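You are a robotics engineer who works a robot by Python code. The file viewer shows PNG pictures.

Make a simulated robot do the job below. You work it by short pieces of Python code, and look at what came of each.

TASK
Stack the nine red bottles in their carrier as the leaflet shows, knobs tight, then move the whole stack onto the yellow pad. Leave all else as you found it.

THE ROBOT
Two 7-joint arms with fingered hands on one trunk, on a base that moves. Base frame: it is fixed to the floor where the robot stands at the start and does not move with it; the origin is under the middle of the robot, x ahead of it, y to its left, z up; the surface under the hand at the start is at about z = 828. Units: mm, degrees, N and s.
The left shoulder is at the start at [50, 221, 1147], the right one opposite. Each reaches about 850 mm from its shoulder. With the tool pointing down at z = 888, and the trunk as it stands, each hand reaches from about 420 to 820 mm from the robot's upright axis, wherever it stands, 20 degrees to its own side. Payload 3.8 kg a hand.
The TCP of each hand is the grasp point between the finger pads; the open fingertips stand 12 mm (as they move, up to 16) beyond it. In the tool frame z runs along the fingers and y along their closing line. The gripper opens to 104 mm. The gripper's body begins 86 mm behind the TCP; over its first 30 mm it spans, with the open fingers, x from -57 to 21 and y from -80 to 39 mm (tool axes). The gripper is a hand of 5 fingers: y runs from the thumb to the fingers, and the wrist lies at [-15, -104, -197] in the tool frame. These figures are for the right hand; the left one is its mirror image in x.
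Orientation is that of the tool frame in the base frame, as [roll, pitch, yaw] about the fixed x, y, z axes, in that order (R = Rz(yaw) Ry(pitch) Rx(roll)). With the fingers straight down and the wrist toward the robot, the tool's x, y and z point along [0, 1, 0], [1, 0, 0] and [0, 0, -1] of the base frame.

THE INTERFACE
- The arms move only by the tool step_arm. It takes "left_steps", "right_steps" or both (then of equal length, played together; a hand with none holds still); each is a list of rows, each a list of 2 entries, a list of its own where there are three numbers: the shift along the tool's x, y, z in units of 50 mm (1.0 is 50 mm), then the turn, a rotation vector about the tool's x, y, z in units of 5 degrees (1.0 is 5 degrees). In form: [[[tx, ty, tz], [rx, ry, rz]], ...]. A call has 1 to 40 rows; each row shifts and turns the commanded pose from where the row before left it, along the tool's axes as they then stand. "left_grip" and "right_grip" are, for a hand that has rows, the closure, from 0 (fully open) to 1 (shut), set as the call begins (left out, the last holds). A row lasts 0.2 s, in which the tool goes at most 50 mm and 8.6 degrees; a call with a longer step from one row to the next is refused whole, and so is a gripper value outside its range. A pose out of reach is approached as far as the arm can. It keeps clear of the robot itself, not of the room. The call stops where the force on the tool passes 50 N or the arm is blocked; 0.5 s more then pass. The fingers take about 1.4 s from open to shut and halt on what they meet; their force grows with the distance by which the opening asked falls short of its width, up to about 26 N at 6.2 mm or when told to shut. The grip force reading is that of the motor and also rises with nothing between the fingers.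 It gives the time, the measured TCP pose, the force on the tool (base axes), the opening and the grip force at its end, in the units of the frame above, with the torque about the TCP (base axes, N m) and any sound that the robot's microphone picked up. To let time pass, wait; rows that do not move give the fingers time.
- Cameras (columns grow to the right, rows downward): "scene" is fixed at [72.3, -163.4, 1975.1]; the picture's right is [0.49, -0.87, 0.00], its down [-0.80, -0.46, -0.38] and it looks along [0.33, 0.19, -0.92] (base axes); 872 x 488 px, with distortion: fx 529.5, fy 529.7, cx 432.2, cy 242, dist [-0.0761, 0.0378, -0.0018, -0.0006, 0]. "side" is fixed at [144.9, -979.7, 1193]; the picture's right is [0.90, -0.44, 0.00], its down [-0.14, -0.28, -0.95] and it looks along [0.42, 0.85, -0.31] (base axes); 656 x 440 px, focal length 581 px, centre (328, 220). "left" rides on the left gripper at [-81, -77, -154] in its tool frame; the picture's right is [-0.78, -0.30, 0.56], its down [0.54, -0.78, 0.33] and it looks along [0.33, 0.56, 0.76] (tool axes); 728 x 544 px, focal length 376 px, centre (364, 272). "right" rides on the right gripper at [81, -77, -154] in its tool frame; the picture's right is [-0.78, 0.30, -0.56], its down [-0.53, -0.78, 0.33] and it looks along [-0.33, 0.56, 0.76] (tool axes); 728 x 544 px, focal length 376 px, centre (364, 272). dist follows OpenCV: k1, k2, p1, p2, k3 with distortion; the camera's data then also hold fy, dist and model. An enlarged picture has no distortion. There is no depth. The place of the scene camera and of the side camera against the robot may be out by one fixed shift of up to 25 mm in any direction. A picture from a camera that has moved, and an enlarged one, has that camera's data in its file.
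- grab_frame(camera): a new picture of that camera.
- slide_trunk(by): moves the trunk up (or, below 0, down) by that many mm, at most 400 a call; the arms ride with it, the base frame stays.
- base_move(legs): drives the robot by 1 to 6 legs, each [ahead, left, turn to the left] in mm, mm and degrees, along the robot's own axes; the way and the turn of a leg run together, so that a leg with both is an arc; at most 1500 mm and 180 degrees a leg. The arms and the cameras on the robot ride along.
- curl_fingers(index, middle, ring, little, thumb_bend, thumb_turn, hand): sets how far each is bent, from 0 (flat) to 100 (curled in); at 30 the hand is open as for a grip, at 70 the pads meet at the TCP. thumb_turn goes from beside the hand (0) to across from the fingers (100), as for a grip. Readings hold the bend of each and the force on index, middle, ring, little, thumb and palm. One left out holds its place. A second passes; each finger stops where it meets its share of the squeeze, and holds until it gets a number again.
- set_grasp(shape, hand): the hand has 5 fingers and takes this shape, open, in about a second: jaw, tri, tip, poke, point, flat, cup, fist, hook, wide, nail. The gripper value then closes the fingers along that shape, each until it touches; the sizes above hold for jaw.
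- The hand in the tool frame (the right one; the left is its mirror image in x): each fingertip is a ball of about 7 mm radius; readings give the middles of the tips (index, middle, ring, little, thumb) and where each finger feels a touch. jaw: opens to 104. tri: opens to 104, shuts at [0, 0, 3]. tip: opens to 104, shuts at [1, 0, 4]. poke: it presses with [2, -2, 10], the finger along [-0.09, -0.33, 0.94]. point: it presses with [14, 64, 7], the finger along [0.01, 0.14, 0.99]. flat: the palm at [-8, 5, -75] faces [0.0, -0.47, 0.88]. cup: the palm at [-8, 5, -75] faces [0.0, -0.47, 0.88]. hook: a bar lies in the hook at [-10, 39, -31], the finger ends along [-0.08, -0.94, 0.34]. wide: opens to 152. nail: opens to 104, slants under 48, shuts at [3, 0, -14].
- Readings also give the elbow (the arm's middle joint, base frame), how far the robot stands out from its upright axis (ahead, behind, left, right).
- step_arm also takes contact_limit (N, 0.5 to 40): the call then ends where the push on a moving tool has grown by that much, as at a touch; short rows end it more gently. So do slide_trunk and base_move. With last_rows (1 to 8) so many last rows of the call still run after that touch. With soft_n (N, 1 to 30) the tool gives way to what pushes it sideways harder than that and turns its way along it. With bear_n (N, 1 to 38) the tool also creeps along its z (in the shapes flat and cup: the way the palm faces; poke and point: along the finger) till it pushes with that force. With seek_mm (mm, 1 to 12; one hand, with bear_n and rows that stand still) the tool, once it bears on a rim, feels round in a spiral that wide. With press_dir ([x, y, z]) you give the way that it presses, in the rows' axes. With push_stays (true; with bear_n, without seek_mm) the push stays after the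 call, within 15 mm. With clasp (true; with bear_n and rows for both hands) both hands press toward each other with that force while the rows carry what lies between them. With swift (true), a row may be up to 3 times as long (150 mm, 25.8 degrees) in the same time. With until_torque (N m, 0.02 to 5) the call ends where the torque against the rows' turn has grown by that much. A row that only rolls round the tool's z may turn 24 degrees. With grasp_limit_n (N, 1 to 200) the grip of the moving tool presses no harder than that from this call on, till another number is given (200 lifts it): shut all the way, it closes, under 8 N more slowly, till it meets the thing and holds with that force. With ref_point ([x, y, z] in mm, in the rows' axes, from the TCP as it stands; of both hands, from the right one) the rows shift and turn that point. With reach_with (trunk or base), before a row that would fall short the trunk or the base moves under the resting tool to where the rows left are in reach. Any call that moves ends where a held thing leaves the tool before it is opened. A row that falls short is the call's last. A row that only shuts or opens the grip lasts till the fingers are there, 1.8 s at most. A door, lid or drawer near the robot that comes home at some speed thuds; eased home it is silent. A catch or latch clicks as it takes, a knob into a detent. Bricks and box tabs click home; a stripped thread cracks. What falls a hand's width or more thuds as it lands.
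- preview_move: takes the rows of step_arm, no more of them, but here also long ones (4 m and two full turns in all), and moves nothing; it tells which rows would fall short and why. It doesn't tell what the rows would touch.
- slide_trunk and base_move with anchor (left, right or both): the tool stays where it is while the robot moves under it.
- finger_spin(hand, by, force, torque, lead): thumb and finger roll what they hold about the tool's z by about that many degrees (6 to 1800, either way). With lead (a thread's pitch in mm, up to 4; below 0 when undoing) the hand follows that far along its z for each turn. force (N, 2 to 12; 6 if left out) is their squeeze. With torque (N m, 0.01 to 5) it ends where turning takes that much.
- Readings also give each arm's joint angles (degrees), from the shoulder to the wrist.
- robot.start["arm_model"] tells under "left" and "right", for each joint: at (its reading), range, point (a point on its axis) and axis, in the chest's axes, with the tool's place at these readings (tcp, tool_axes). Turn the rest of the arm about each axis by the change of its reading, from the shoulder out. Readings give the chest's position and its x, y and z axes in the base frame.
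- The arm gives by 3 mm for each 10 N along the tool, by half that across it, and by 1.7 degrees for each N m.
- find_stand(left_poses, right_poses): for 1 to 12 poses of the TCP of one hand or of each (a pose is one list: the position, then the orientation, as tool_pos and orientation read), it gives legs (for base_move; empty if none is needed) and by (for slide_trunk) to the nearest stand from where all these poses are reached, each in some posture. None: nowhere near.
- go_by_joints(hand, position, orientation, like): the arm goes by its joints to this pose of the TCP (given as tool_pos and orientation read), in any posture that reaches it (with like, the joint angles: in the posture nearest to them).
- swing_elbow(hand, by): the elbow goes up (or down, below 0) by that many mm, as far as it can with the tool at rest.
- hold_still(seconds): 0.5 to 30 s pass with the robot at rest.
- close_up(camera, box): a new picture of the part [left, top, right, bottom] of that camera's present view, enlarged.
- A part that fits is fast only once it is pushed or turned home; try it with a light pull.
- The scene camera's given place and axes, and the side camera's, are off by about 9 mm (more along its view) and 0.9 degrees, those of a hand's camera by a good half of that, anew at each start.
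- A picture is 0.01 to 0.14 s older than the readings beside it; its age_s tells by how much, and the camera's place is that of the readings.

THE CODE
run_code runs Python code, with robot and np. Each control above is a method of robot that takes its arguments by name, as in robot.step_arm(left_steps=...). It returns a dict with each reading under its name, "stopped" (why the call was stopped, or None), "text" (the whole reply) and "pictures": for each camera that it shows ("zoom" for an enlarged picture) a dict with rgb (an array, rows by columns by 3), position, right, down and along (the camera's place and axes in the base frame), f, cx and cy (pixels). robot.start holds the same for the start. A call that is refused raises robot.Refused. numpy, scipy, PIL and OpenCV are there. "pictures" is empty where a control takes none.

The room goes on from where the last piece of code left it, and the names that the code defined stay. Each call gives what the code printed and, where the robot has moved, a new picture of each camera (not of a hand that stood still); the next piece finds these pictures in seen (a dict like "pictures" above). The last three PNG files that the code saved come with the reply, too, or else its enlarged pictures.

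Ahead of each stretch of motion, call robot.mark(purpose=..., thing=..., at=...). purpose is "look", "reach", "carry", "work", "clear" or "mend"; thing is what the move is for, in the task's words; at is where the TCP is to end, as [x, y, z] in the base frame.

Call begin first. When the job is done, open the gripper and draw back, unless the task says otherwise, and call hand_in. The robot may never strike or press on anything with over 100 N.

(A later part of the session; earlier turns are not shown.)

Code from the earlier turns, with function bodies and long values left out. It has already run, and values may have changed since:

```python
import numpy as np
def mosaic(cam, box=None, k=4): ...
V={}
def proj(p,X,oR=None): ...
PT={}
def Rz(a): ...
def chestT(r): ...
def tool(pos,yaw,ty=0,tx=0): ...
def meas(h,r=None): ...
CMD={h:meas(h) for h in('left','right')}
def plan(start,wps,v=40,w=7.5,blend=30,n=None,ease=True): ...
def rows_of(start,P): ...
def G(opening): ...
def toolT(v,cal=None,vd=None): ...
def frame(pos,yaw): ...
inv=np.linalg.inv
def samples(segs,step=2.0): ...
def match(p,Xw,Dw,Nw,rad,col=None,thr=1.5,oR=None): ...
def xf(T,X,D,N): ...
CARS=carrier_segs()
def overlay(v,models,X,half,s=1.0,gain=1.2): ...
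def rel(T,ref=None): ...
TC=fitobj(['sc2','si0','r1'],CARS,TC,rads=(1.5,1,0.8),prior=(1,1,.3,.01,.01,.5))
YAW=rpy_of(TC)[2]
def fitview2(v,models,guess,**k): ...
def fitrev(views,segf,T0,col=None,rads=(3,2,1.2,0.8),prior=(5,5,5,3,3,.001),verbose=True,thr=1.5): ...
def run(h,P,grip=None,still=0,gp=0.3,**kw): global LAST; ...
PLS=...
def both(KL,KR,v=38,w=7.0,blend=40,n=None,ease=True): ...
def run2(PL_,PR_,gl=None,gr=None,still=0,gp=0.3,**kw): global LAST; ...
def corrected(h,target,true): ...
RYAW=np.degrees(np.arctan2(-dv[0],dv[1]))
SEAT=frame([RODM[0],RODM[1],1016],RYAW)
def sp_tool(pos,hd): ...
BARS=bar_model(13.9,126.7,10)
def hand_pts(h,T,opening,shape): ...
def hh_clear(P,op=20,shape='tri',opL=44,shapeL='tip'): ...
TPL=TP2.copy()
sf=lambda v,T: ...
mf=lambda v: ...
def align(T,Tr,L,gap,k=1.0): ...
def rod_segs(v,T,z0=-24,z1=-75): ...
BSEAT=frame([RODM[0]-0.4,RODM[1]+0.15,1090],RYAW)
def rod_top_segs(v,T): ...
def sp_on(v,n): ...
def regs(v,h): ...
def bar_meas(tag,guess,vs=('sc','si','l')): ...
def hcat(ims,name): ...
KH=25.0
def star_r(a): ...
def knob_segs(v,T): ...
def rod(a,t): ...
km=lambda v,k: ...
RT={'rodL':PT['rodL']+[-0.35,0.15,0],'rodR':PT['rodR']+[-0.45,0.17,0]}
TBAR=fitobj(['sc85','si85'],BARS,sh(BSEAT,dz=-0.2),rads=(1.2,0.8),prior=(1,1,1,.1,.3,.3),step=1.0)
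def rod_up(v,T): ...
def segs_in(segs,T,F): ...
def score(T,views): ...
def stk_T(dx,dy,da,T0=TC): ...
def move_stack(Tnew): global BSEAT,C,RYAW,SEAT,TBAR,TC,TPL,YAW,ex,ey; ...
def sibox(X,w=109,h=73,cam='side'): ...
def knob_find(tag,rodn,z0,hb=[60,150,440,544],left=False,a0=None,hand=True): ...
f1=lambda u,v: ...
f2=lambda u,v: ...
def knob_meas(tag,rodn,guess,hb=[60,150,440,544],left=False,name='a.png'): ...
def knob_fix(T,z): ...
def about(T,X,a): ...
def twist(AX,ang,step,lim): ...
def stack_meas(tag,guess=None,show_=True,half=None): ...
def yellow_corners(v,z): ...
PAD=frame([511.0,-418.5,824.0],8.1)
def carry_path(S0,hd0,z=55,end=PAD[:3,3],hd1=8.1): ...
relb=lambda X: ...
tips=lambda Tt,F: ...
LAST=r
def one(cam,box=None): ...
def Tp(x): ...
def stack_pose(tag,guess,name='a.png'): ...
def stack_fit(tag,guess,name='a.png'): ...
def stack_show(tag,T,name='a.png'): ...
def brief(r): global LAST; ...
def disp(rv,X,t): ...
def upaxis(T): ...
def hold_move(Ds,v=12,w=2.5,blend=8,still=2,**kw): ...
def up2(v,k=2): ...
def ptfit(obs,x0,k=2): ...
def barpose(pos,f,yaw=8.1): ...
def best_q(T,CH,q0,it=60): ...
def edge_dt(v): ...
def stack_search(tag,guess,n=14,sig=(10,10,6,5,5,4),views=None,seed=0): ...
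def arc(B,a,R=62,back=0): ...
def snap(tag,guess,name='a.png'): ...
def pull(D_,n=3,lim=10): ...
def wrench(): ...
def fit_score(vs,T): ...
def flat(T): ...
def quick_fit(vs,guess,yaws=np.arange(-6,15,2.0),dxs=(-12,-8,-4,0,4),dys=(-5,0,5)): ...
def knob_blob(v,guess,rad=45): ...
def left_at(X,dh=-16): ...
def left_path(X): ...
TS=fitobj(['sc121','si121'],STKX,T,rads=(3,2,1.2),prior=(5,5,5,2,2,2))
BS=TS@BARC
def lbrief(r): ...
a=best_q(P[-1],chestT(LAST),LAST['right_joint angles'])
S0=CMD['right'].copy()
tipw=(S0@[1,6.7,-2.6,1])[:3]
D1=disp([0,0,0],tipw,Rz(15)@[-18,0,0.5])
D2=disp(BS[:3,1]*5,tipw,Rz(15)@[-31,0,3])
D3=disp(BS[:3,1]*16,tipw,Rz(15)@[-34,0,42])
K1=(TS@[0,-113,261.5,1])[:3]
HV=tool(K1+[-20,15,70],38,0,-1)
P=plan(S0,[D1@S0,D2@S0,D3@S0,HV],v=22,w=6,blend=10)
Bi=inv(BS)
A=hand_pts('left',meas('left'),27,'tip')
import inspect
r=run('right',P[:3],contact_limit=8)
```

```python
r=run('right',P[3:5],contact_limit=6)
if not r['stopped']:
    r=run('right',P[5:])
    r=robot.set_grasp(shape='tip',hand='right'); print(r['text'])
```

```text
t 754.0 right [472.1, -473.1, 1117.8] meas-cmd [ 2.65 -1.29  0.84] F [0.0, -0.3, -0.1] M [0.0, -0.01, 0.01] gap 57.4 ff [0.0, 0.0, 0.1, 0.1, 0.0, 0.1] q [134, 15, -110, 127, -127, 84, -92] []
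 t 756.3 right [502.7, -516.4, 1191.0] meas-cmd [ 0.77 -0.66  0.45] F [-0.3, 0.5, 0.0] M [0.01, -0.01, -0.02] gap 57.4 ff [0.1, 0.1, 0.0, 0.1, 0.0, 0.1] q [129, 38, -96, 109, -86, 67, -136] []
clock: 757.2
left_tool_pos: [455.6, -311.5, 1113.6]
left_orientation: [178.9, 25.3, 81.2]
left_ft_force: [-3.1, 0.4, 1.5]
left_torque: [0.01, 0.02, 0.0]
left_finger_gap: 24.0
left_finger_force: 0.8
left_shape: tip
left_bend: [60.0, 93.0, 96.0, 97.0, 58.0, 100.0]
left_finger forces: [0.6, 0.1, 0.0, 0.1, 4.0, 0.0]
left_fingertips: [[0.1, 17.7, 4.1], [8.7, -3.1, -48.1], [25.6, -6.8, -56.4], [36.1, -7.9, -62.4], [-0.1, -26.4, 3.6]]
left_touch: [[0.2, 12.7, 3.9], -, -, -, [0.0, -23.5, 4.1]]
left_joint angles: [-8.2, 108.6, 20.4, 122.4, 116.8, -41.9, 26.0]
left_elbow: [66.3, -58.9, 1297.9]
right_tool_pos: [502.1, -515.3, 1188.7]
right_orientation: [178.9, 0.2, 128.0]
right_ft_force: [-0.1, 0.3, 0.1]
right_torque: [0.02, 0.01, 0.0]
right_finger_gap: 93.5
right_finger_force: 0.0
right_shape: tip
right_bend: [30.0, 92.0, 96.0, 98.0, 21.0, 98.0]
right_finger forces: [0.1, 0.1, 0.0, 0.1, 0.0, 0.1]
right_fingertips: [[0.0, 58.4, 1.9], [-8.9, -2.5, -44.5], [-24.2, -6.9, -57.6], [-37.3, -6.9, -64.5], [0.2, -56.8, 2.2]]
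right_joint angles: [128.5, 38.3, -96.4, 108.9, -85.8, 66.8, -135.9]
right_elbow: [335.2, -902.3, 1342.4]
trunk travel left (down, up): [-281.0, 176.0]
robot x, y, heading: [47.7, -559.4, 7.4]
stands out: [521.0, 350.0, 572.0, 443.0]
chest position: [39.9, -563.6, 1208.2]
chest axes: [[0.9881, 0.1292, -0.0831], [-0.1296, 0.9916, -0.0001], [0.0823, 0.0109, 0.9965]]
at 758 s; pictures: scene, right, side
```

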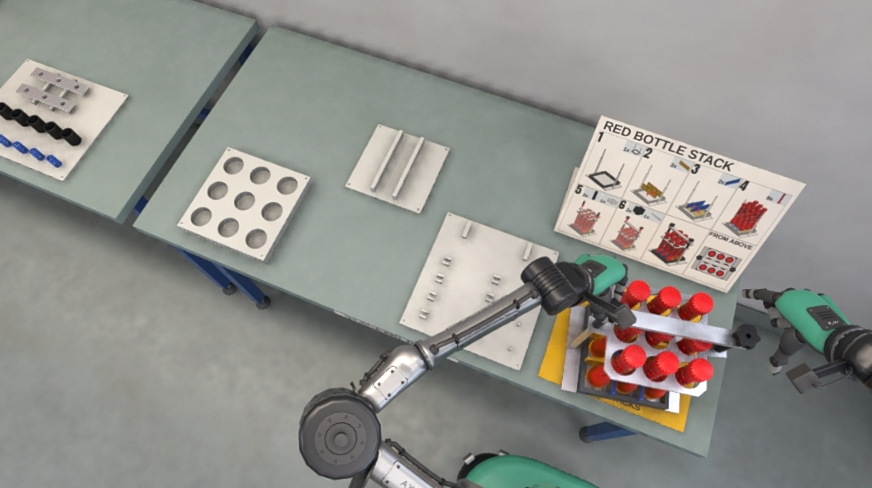

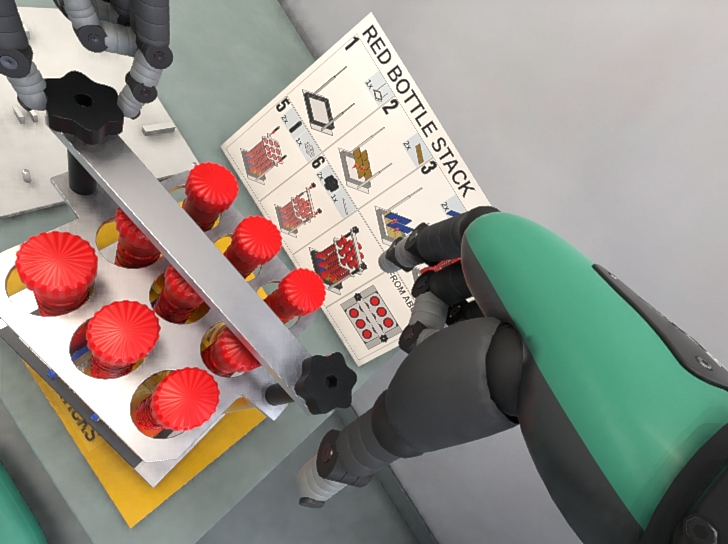

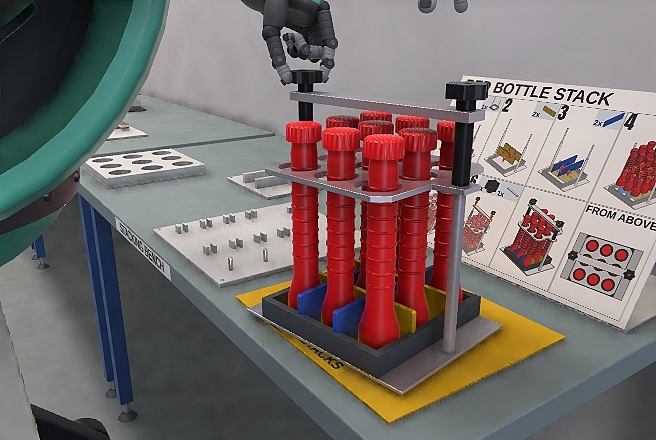

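```python
LAST=r
print(TS[:3,3], rel(TS,PAD))
V['siZ']=one('side'); V['scZ']=one('scene',[440,215,830,433]); V['rZ']=one('right')
TS2=quick_fit(['scZ','siZ'],TS,yaws=np.arange(-4,5,2.0),dxs=(-6,-3,0,3,6),dys=(-5,0,5))
stack_show('Z',TS2,'a.png')
print(TS2)
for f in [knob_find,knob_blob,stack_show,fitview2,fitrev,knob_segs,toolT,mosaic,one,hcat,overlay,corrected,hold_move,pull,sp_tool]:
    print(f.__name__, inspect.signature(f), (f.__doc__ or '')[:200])
```

```text
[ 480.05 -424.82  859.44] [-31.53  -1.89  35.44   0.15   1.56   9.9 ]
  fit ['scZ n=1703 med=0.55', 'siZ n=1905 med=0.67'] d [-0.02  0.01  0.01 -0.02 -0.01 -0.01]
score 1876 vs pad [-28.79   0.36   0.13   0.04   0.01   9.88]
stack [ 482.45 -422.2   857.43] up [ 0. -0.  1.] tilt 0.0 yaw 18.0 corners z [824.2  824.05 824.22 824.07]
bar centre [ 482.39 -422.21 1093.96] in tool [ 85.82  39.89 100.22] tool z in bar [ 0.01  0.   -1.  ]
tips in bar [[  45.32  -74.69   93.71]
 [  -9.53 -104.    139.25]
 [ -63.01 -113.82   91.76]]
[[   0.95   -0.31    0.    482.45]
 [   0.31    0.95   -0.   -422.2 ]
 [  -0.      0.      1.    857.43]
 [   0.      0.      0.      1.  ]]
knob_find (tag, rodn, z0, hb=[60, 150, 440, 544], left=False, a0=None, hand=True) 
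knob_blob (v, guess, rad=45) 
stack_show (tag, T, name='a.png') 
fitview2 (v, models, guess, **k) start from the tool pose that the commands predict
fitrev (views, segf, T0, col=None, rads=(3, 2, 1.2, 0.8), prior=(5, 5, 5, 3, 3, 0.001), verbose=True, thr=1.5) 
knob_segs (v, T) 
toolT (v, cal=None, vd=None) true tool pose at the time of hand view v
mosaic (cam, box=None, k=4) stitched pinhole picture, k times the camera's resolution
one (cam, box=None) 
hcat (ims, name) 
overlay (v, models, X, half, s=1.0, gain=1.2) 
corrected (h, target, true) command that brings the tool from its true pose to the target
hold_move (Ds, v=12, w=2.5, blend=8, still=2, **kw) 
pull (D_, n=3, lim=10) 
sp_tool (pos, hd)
at 761 s; pictures: a.png
```

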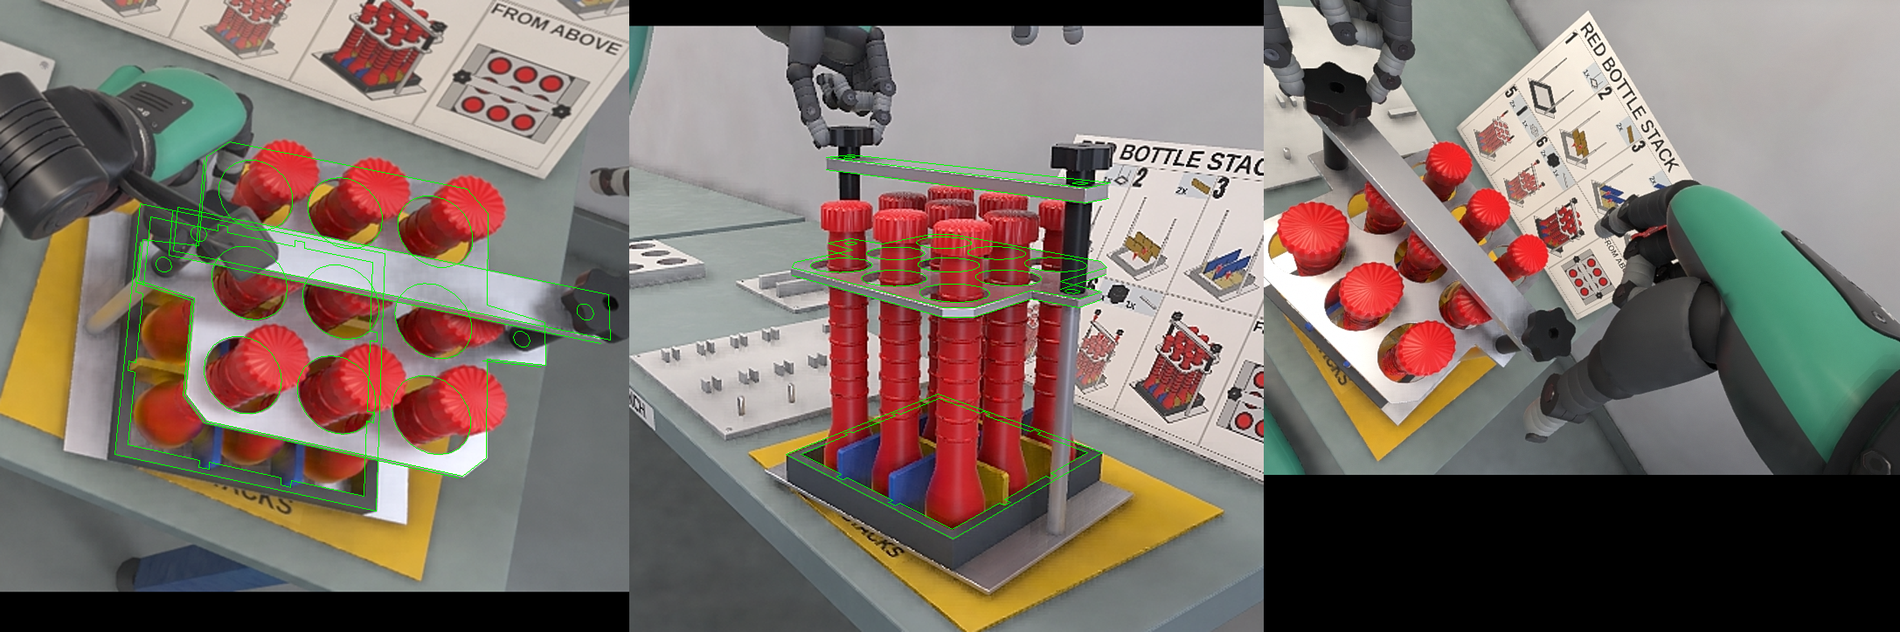

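```python
print(TC[:3,3],TPL[:3,3],TBAR[:3,3],RT,KH, YAW, RYAW)
print(rel(TBAR,TC),rel(TPL,TC))
```

```text
[408.36 218.   853.31] [ 407.75  217.8  1016.18] [ 407.96  217.97 1089.84] {'rodL': array([ 381.94,  327.59, 1106.27]), 'rodR': array([ 433.34,  107.54, 1106.25])} 25.0 12.91452275202067 12.885420176993307
[ -0.08   0.15 236.53  -0.04  -0.31   0.06] [ -0.42   0.01 162.87   0.04   0.02  -0.07]
at 761 s; pictures: none, as the robot has not moved
```

```python
def lift_model(dz):
    global TC,TPL,TBAR,SEAT,BSEAT
    for T in (TC,TPL,TBAR,SEAT,BSEAT): T[2,3]+=dz
    for n in('rodL','rodR'):
        RT[n]=RT[n]+[0,0,dz]; PT[n]=PT[n]+[0,0,dz]
TS=TS2.copy()
move_stack(TS); lift_model(TS[2,3]-TC[2,3]); print(TC[:3,3],TBAR[:3,3],RT)
KR_,TtR=knob_find('Z1','rodR',-16.4,hb=[0,100,440,544])
print(KR_[:3,3], TtR[:3,3], CMD['right'][:3,3], meas('right')[:3,3])
```

```text
stack now [ 482.45 -422.2   853.31] yaw 17.98 {'rodL': array([ 446.44, -315.37, 1106.27]), 'rodR': array([ 517.08, -530.02, 1106.25])}
[ 482.45 -422.2   857.43] [ 482.05 -422.27 1093.96] {'rodL': array([ 446.44, -315.37, 1110.39]), 'rodR': array([ 517.08, -530.02, 1110.37])}
  view rZ1 vd [-2.74  1.68 -1.07  0.   -0.14  0.12] n 1818 med 0.20
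  view rZ1 vd [-2.76  1.65 -1.04  0.   -0.15  0.14] n 1813 med 0.19
  fit ['rZ1 n=82 med=0.07', 'siZ1 n=60 med=0.07'] d [ 0.18 -0.19 -0.5   0.33 -0.4  -0.45]
bottom [  0.32  -0.16 -16.9 ] gap to bar -0.49 angles [-0.03 -0.51 24.55] tool [-11.8   20.69  79.01 178.87   0.15 110.11]
[ 517.26 -530.22 1118.47] [ 499.47 -513.98 1189.38] [ 502.16 -515.94 1190.69] [ 502.1 -515.3 1188.7]
at 771 s; pictures: a.png
```

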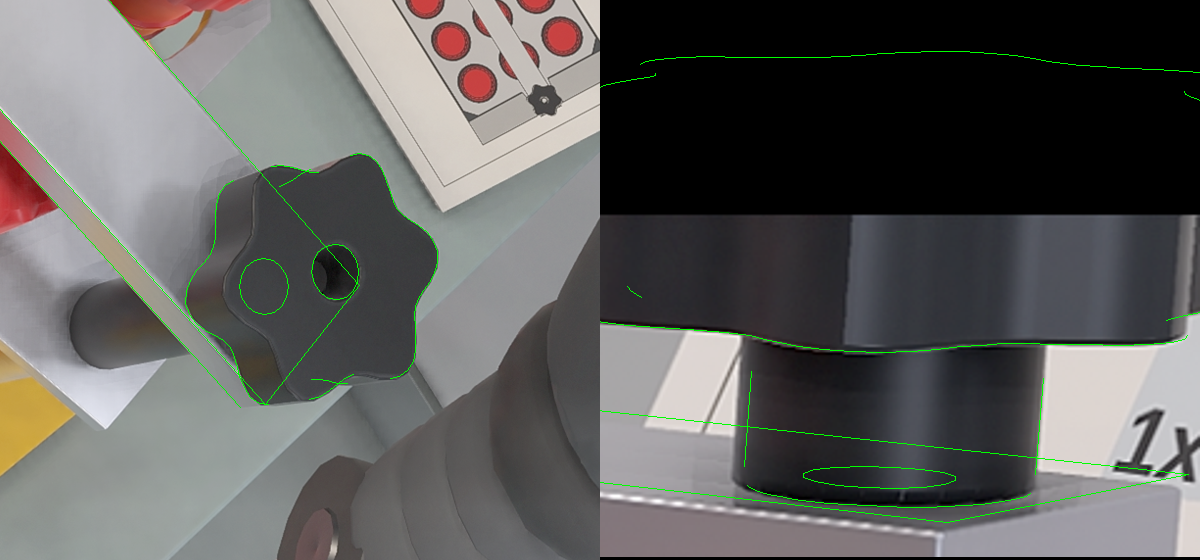

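```python
V['rZ2']=mosaic('right',[0,0,260,200],4); V['rZ2']['vd']=V['rZ1']['vd'].copy(); V['rZ2']['vd'][:3]+=V['rZ1']['position']-V['rZ2']['position']
V['siZ2']=mosaic('side',[270,40,350,125],6)
V['lZ2']=one('left')
res=[]
for a in range(0,60,4):
    G_=frame(RT['rodL']+[0,0,-16.9+KH],YAW+a); p=V['rZ2']; X,D,N=xf(G_,*samples(knob_segs('rZ2',G_),1.5)); ok,m,n=match(p,X,D,N,6.0,None,3.0)
    res.append((np.exp(-(((proj(p,X)-m)*n).sum(1)[ok]/4)**2).sum(),a))
print(sorted(res)[::-1][:5])
G_=frame(RT['rodL']+[0,0,-16.9+KH],YAW+max(res)[1])
KL_=fitrev(['rZ2'],knob_segs,G_,None,rads=(2,1.2,0.8),prior=(1,1,1,0.5,0.5,8))
print(rel(KL_,frame(RT['rodL'],YAW)))
hcat([overlay(v,[(knob_segs(v,KL_),KL_),(BARS,TBAR)],KL_[:3,3]-[0,0,12],(330,280) if v[0] in 'rl' else (200,170),s=1.0 if v[0] in 'rl' else 1.7,gain=1.8) for v in ['rZ2','siZ2']],'a.png')
from PIL import Image
Image.fromarray(V['lZ2']['rgb']).save('b.png')
```

```text
[(np.float64(51.36162525972154), 4), (np.float64(49.70429952243907), 8), (np.float64(41.81468027503664), 0), (np.float64(38.732568779047305), 12), (np.float64(31.217478481152035), 56)]
  fit ['rZ2 n=84 med=0.10'] d [ 0.68 -0.11  0.1  -0.07 -0.03  1.58]
[ 0.61 -0.32  8.2  -0.08 -0.    5.58]
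at 776 s; pictures: a.png, b.png
```

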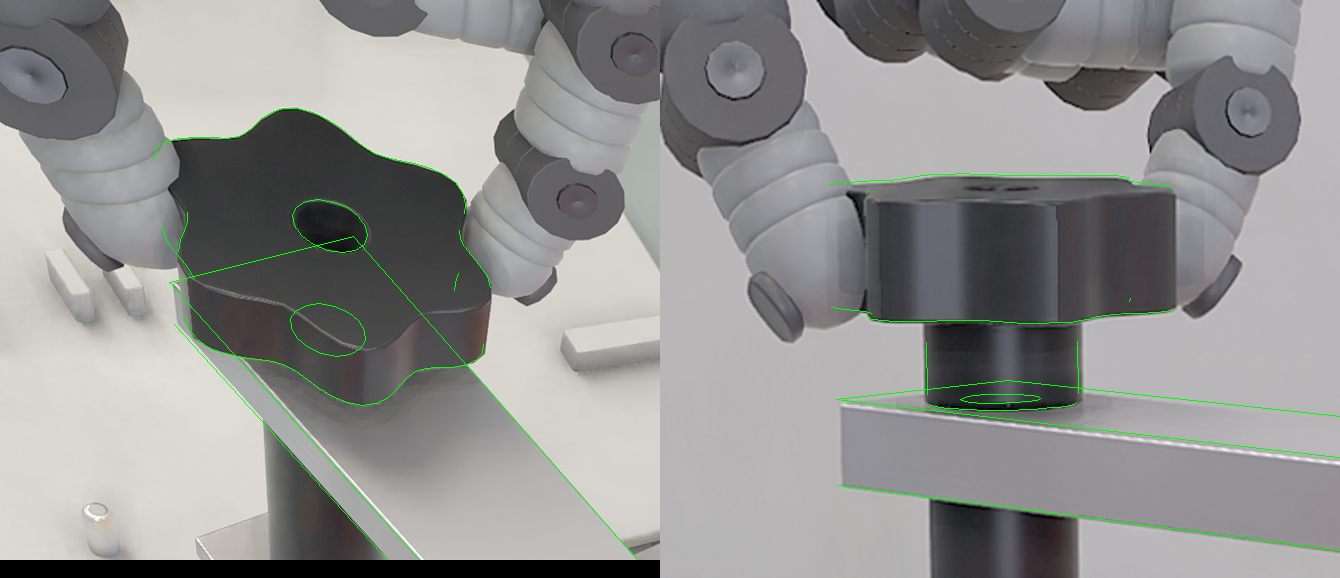

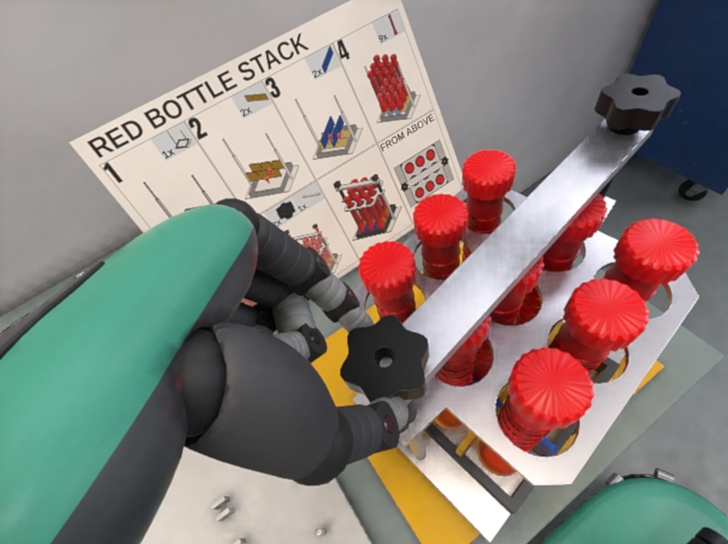

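```python
print([round(star_r(np.radians(a)),1) for a in (0,10,20,30)])
def right_at(X,hd,z=1110.7):
    T=tool([0,0,0],hd); T[:3,3]=np.r_[X[:2],z]-T[:3,:3]@[0,-0.8,3.7]; return T
kr=KR_[:3,3].copy(); hd0=YAW+24.55+30
GR=right_at(kr,hd0); HV2=GR.copy(); HV2[2,3]+=28
c1=corrected('right',HV2,TtR); c2=corrected('right',GR,TtR)
TW=about(c2,kr,-18) 
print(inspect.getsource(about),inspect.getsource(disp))
GOAL=PAD.copy(); GOAL[2,3]=TS[2,3]
DG=GOAL@inv(flat(TS)); print(rel(GOAL,TS))
up=np.eye(4); up[2,3]=10
P=plan(CMD['right'],[c1,c2,TW,up@TW,up@DG@TW,DG@TW],v=30,w=7,blend=5)
print(len(P),robot.preview_move(right_steps=rows_of(CMD['right'],P))['text'])
PL_=plan(CMD['left'],[up@CMD['left'],up@DG@CMD['left'],DG@CMD['left']],v=20,w=5,blend=5)
print(len(PL_),robot.preview_move(left_steps=rows_of(CMD['left'],PL_))['text'])
print(hh_clear(P[:10],op=56,shape='tip',opL=30))
```

```text
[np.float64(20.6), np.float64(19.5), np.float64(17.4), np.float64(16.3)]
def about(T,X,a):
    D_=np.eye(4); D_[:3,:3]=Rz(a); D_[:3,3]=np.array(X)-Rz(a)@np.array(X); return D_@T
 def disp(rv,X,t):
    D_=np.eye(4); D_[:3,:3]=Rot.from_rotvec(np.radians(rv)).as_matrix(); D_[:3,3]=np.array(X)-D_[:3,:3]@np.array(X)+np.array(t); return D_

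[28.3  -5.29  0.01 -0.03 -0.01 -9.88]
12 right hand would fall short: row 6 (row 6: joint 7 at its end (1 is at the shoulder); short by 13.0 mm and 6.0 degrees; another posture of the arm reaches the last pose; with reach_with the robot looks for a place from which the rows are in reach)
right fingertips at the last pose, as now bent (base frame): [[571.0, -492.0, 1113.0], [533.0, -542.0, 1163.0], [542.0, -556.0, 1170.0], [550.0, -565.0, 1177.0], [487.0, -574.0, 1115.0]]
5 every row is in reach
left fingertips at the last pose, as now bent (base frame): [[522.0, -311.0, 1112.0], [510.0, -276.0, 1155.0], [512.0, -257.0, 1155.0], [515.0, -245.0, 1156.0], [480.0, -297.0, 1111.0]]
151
at 779 s; pictures: scene, side
```

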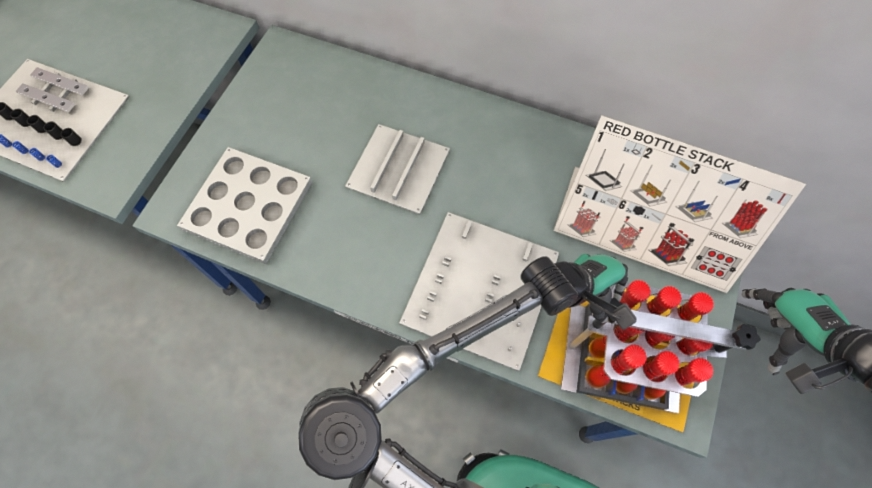

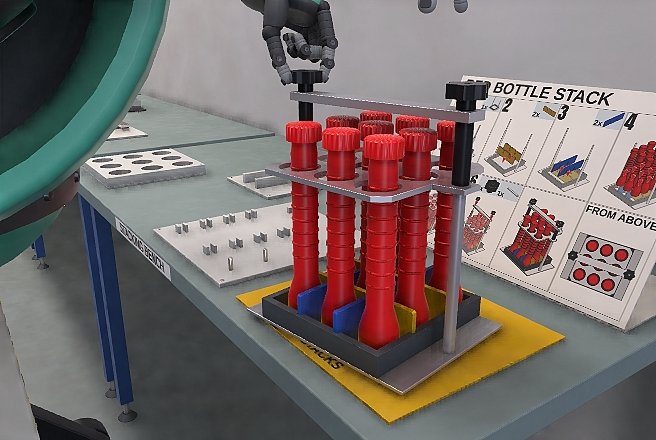

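```python
hd0=YAW+24.55-30
GR=right_at(kr,hd0); HV2=GR.copy(); HV2[2,3]+=28
c1=corrected('right',HV2,TtR); c2=corrected('right',GR,TtR)
TW=about(c2,kr,-25) 
P=plan(CMD['right'],[c1,c2,TW,up@TW,up@DG@TW,about(DG@TW,(DG@[*kr,1])[:3],-10)],v=25,w=6,blend=5)
print(len(P),robot.preview_move(right_steps=rows_of(CMD['right'],P))['text'])
print([hh_clear([T],op=56,shape='tip',opL=30) for T in P])
print([j['range'] for j in robot.start['arm_model']['right']['joints']] if 'joints' in robot.start['arm_model']['right'] else robot.start['arm_model']['right'])
```

```text
15 every row is in reach
right fingertips at the last pose, as now bent (base frame): [[577.0, -565.0, 1113.0], [520.0, -540.0, 1162.0], [509.0, -552.0, 1170.0], [502.0, -561.0, 1177.0], [479.0, -502.0, 1115.0]]
[141, 132, 123, 116, 111, 110, 105, 100, 97, 95, 96, 102, 109, 115, 117]
{'at': [101.17, 20.34, -61.18, 105.02, -118.49, 110.96, -108.89], 'range': [[-66.0, 170.0], [-23.0, 147.0], [-147.0, 147.0], [2.0, 144.0], [-164.0, 164.0], [-115.0, 115.0], [-172.0, 172.0]], 'point': [[39.7, -152.2, 0.2], [39.7, -221.2, 0.2], [120.3, -251.7, 16.1], [314.4, -298.5, 69.0], [338.0, -209.4, 127.3], [329.1, -12.3, 231.4], [368.1, -12.3, 192.6]], 'axis': [[0.0, -1.0, -0.0001], [0.194, 0.0001, -0.981], [0.9198, -0.3477, 0.1818], [-0.3343, -0.4521, 0.8269], [-0.0401, 0.8834, 0.4668], [-0.6681, 0.3237, -0.67], [0.7082, 0.0003, -0.706]], 'slides': [False, False, False, False, False, False, False], 'tcp': [460.3, 2.7, 50.8], 'tool_axes': [[-0.0002, 1.0, 0.0002], [0.9901, 0.0001, 0.1407], [0.1407, 0.0002, -0.9901]]}
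at 781 s; pictures: scene, side
```

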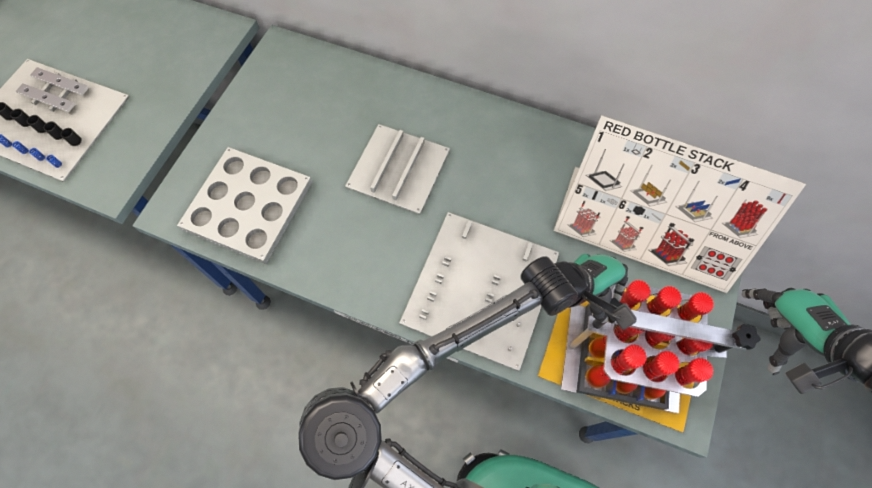

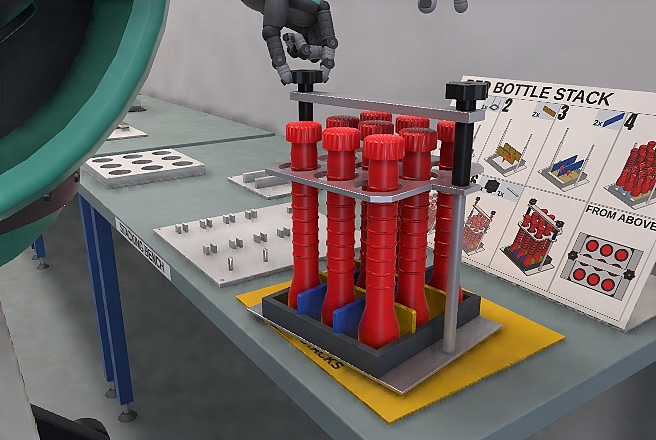

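```python
CMD['left']=meas('left')
L1=CMD['left'].copy(); L1[:3,3]+=L1[:3,:3]@[0,-3.3,0]
robot.mark(purpose='reach',thing='right knob of the stack',at=[float(x) for x in c2[:3,3]])
PL_,PR_=both([L1],[c1],v=25,w=7)
r=run2(PL_,PR_,gr=G(54))
print(r['left_fingertips'],r['right_fingertips'])
KR_,TtR=knob_find('Z3','rodR',-16.9,hb=[0,60,440,544],a0=24.5)
print(TtR[:3,3], HV2[:3,3], rel(TtR,HV2))
```

```text
t 784.1 stopped None []
   left [454.3, -310.3, 1114.2] meas-cmd [1.96 0.72 0.66] F [-2.1, -1.0, -0.1] M [-0.02, -0.01, 0.0] gap 23.9 ff [1.6, 0.0, 0.1, 0.0, 2.9, 0.0] q [-8, 108, 20, 123, 116, -42, 26]
   right [520.8, -531.4, 1142.9] meas-cmd [ 0.07  0.59 -0.8 ] F [-0.1, 0.7, -0.7] M [0.01, -0.03, 0.01] gap 54.7 ff [0.1, 0.0, 0.1, 0.0, 0.0, 0.1] q [130, 34, -104, 111, -96, 73, -106]
[[0.4, 18.3, 4.8], [8.7, -3.1, -48.1], [25.6, -6.8, -56.4], [36.1, -7.9, -62.4], [-0.6, -24.3, 4.1]] [[-0.2, 33.8, 4.8], [-8.3, -3.9, -47.1], [-25.5, -7.0, -55.9], [-36.4, -8.1, -61.8], [-0.5, -34.5, 3.1]]
  view rZ3 vd [-0.2   0.69  1.59 -0.11  0.11  0.11] n 641 med 0.22
  view rZ3 vd [-0.2   1.44  1.   -0.06  0.16  0.13] n 693 med 0.23
  fit ['rZ3 n=44 med=0.34', 'siZ3 n=60 med=0.06'] d [ 0.04  0.25 -0.09  0.17 -0.11  0.11]
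bottom [  0.19   0.28 -16.99] gap to bar -0.58 angles [ 0.05 -0.2  24.61] tool [   3.07   -0.42   33.96 -179.75   -0.24   84.55]
[ 520.13 -529.48 1144.33] [ 518.04 -530.04 1142.4 ] [ 0.1   2.16 -1.93  0.25  0.24  0.  ]
at 784 s; pictures: scene, right, side, a.png
```

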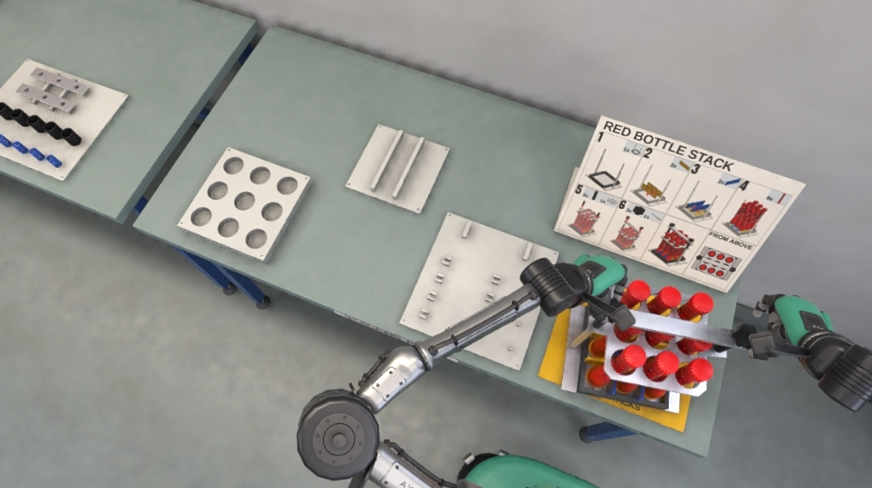

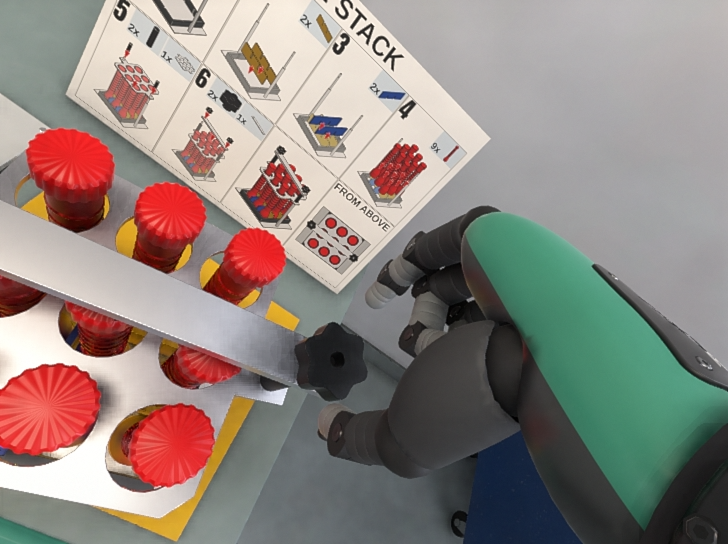

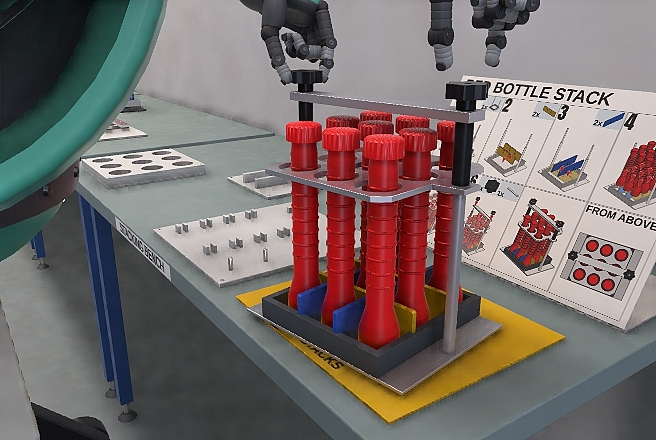

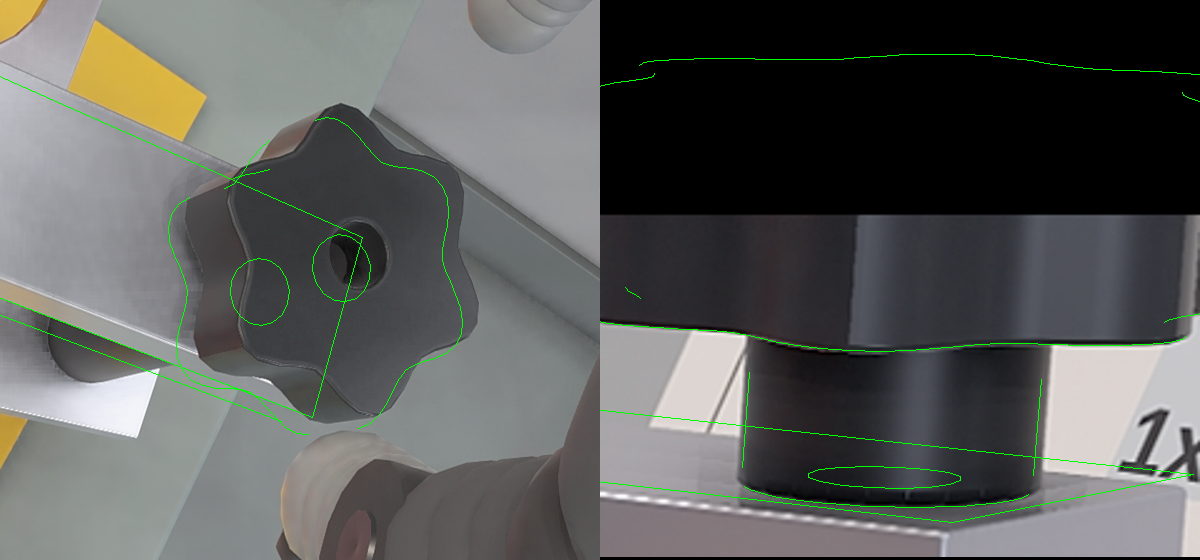

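```python
g=CMD['right'].copy(); g[:3,3]+=[-2.7,1.9,-1.2]
TtR=fitview2('rZ3',[(PLS,TPL),(BARS*2,TBAR),(CARS,TC)],g)
G_=frame(RT['rodR']+[0,0,-16.9+KH],YAW+24.5)
KR_=fitrev(['rZ3','siZ3'],knob_segs,G_,None,rads=(2,1.2,0.8),prior=(1,1,5,1,1,8))
print(KR_[:3,3],rel(KR_,frame(RT['rodR'],YAW)),TtR[:3,3],rel(TtR,HV2))
hcat([overlay(v,[(knob_segs(v,KR_),KR_),(BARS,TBAR),(PLS,TPL)],KR_[:3,3]-[0,0,12],(300,280),s=1.0,gain=1.5) for v in ['rZ3']],'a.png')
```

```text
view rZ3 vd [-3.09  1.09 -0.54  0.03 -0.09  0.07] n 1161 med 0.18
  view rZ3 vd [-0.2   1.44  1.   -0.06  0.16  0.13] n 693 med 0.23
  fit ['rZ3 n=88 med=0.10', 'siZ3 n=59 med=0.08'] d [ 0.19 -0.31  0.03  0.4  -0.49  0.21]
[ 517.28 -530.34 1118.5 ] [ 0.09 -0.36  8.13 -0.04 -0.63 24.71] [ 517.84 -529.67 1143.08] [ 0.4  -0.12 -0.68 -0.01  0.27  0.07]
at 784 s; pictures: a.png
```

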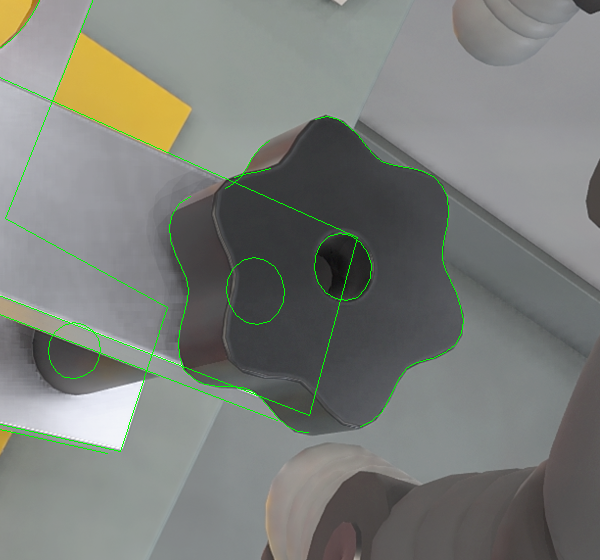

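```python
kr=KR_[:3,3].copy(); GR=right_at(kr,YAW+24.7-30); c2=corrected('right',GR,TtR)
L1=CMD['left'].copy(); L1[:3,3]+=L1[:3,:3]@[0,-2.4,0]
PL_,PR_=both([L1],[c2],v=14,w=7)
r=run2(PL_,PR_,gr=G(46),gp=0)
print(r['left_fingertips'],r['right_fingertips'])
if not r['stopped'] and max(r['right_finger forces'])<1:
    r=run2([],[],gl=1.0,gr=1.0,still=5,gp=0,grasp_limit_n=200)
    print(r['left_fingertips'],r['left_touch'],r['right_fingertips'],r['right_touch'])
```

```text
t 785.4 stopped None []
   left [452.8, -309.4, 1114.6] meas-cmd [2.25 1.06 0.9 ] F [0.8, -1.5, 1.9] M [0.01, -0.02, 0.0] gap 23.8 ff [3.0, 0.0, 0.0, 0.0, 1.6, 0.0] q [-7, 107, 19, 123, 115, -42, 27]
   right [521.5, -532.3, 1115.4] meas-cmd [0.53 0.   0.62] F [1.5, 0.3, 0.5] M [-0.02, -0.03, 0.03] gap 46.9 ff [0.1, 0.1, 0.1, 0.1, 0.1, 0.1] q [127, 34, -106, 113, -100, 72, -103]
[[1.2, 21.3, 5.4], [8.7, -3.1, -48.1], [25.6, -6.8, -56.4], [36.1, -7.9, -62.4], [0.0, -24.2, 3.0]] [[-0.2, 29.6, 4.1], [-9.2, -4.3, -48.1], [-25.5, -7.0, -55.9], [-35.7, -8.7, -60.6], [-0.1, -30.9, 1.9]]
 t 787.7 stopped None []
   left [453.0, -309.7, 1114.2] meas-cmd [2.45 0.76 0.5 ] F [1.75, -0.9, -0.42] M [0.02, -0.02, -0.01] gap 20.9 ff [27.0, 0.0, 0.1, 0.0, 24.5, 0.1] q [-7, 107, 19, 123, 116, -42, 26]
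   right [521.6, -531.9, 1114.0] meas-cmd [ 0.63  0.4  -0.78] F [-0.44, -0.2, 0.13] M [0.01, 0.01, -0.06] gap 29.3 ff [23.9, 0.0, 0.1, 0.0, 25.4, 0.1] q [127, 34, -106, 113, -100, 72, -103]
[[-0.4, 19.3, 3.9], [8.4, -1.5, -59.0], [25.2, -5.4, -65.2], [37.1, -6.0, -70.0], [0.0, -22.9, 2.9]] [[-0.2, 15.2, 4.3], None, None, None, [-0.4, -20.0, 3.3]] [[1.1, 20.7, 4.3], [-9.6, -3.0, -57.7], [-24.7, -6.3, -64.4], [-36.9, -6.0, -69.7], [1.3, -22.4, 2.8]] [[0.9, 18.2, 4.1], None, None, None, [1.5, -18.9, 3.0]]
at 788 s; pictures: scene, right, left, side
```

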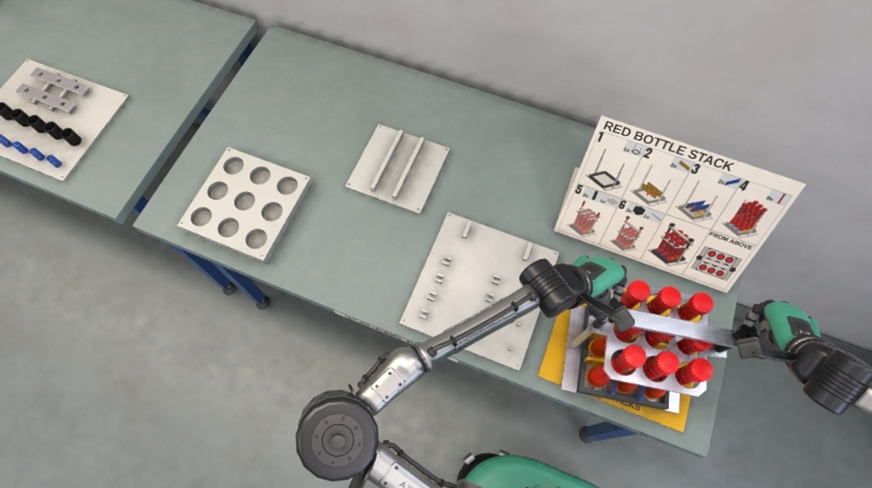

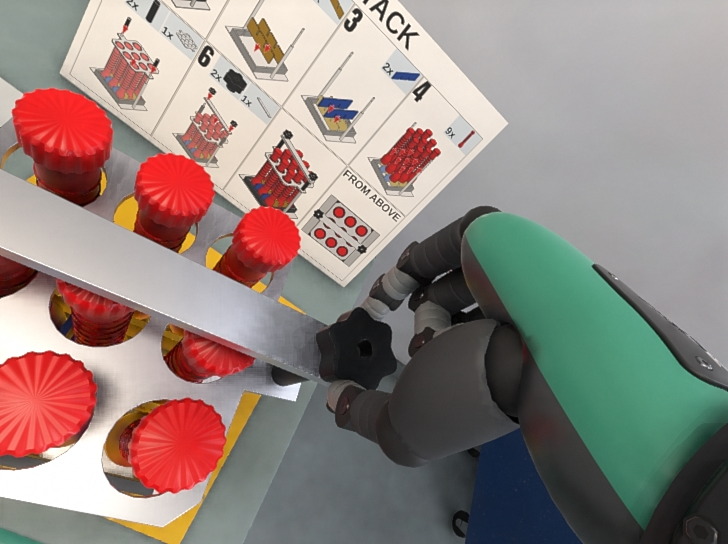

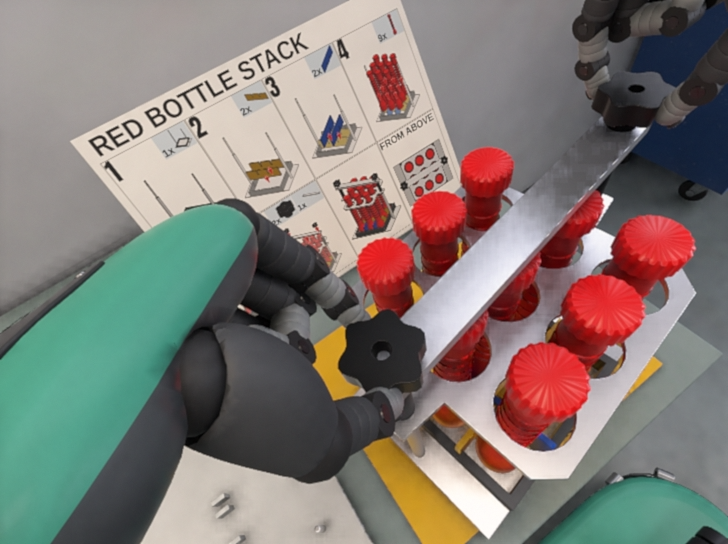

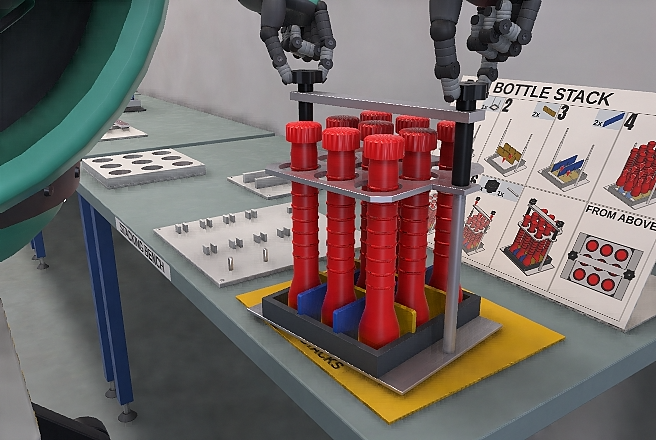

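```python
AX=(CMD['right']@[0.6,-0.8,3.6,1])[:3]
robot.mark(purpose='work',thing='right knob: turn tight',at=[float(x) for x in CMD['right'][:3,3]])
r=twist(AX,-27,3.0,0.7); LAST=r
print(r['left_ft_force'],r['left_torque'],r['left_finger forces'],r['stopped'])
```

```text
t 790.7 stopped: stopped in row 9 (right hand): the torque grew by the amount asked; the commanded pose is now the measured one
  right [522.6, -531.4, 1115.5] [179.8, -0.1, 77.7] F [0.1, -0.2, 0.2] M [0.05, -0.07, 0.61] gap 26.6 gf 25.8 ff [30.7, 0.1, 0.1, 0.0, 30.5, 0.0] q [129.9, 25.0, -108.0, 108.5, -97.4, 84.5, -79.3]
   ["right joints allow a turn about the tool's z of: [120.0, -70.0]", 'stopped in row 9 (right hand): the torque grew by the amount asked; the commanded pose is now the measured one']
turned -25.0 [[5.3, 19.7, 3.9], [-9.0, -2.2, -58.6], [-25.0, -3.9, -65.8], [-37.4, -6.3, -70.6], [-7.4, -23.8, 1.7]] [[3.3, 16.8, 4.3], None, None, None, [-5.3, -18.4, 2.4]]
[2.4, -1.6, -0.3] [0.0, 0.01, 0.0] [26.8, 0.1, 0.1, 0.0, 25.0, 0.1] stopped in row 9 (right hand): the torque grew by the amount asked; the commanded pose is now the measured one
at 791 s; pictures: scene, right, side
```

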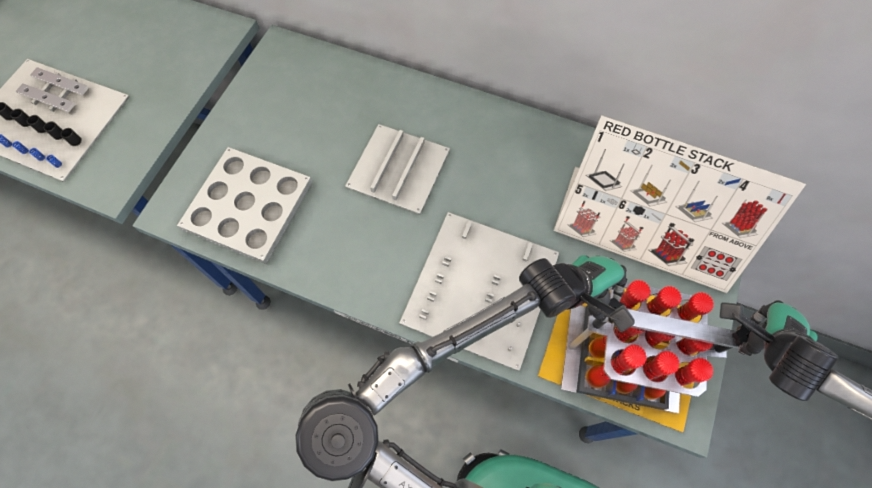

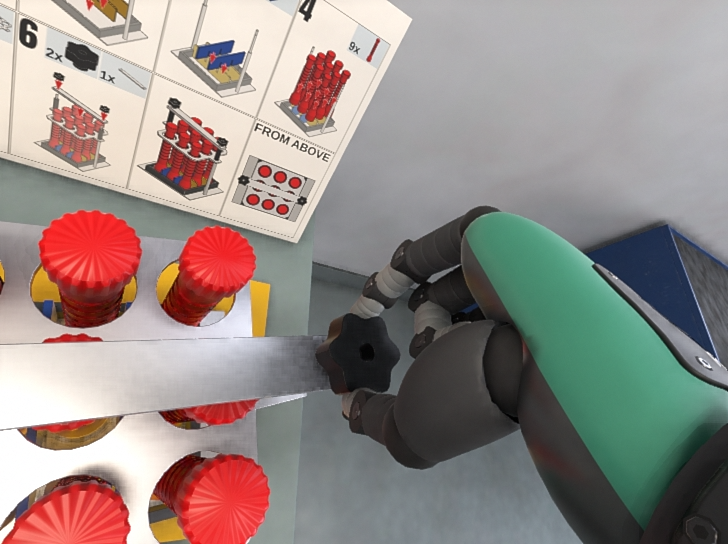

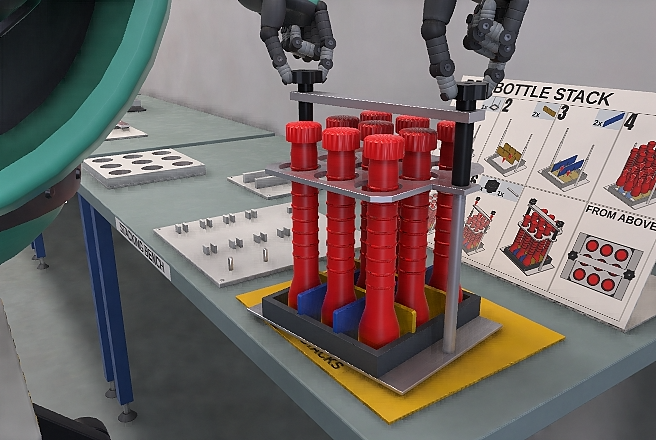

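```python
OFFR=np.array([-3.1,1.8,-0.6])
def knobR(tag,a0,hb=[0,150,440,544],rodn='rodR'):
    V['r'+tag]=mosaic('right',hb,4); V['si'+tag]=mosaic('side',sibox(RT[rodn]+[0,0,-2]),6)
    g=CMD['right'].copy(); g[:3,3]+=OFFR
    Tt=fitview2('r'+tag,[(PLS,TPL),(BARS*2,TBAR),(CARS,TC)],g)
    res=[]
    for a in np.arange(a0-14,a0+14.1,2):
        G_=frame(RT[rodn]+[0,0,-16.9+KH],YAW+a); p=V['r'+tag]; X,D,N=xf(G_,*samples(knob_segs('r'+tag,G_),1.5)); ok,m,n=match(p,X,D,N,6.0,None,3.0)
        res.append((np.exp(-(((proj(p,X)-m)*n).sum(1)[ok]/4)**2).sum(),a))
    G_=frame(RT[rodn]+[0,0,-16.9+KH],YAW+max(res)[1])
    T=fitrev(['r'+tag,'si'+tag],knob_segs,G_,None,rads=(2,1.2,0.8),prior=(1,1,2,0.5,0.5,8))
    print('knob',T[:3,3],rel(T,frame(RT[rodn],YAW)),'tool',Tt[:3,3],Tt[:3,3]-CMD['right'][:3,3])
    hcat([overlay(v,[(knob_segs(v,T),T),(BARS,TBAR),(PLS,TPL)],T[:3,3]-[0,0,12],(300,280) if v[0]=='r' else (260,200),s=1.0 if v[0]=='r' else 1.4,gain=1.7) for v in ['r'+tag,'si'+tag]],'a.png')
    return T,Tt
KR_,TtR=knobR('Z4',15)
```

```text
view rZ4 vd [-3.27 -0.27  0.19  0.04 -0.05 -0.01] n 982 med 0.24
  view rZ4 vd [-0.47  0.22 -0.5   0.04  0.03  0.04] n 544 med 0.31
  fit ['rZ4 n=84 med=0.08', 'siZ4 n=61 med=0.14'] d [ 0.14 -0.33 -0.04  0.07 -0.04 -0.96]
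knob [ 517.22 -530.35 1118.43] [ 0.03 -0.36  8.06  0.03 -0.07 24.04] tool [ 518.96 -530.18 1114.16] [-1.75  2.48 -0.62]
at 791 s; pictures: a.png
```

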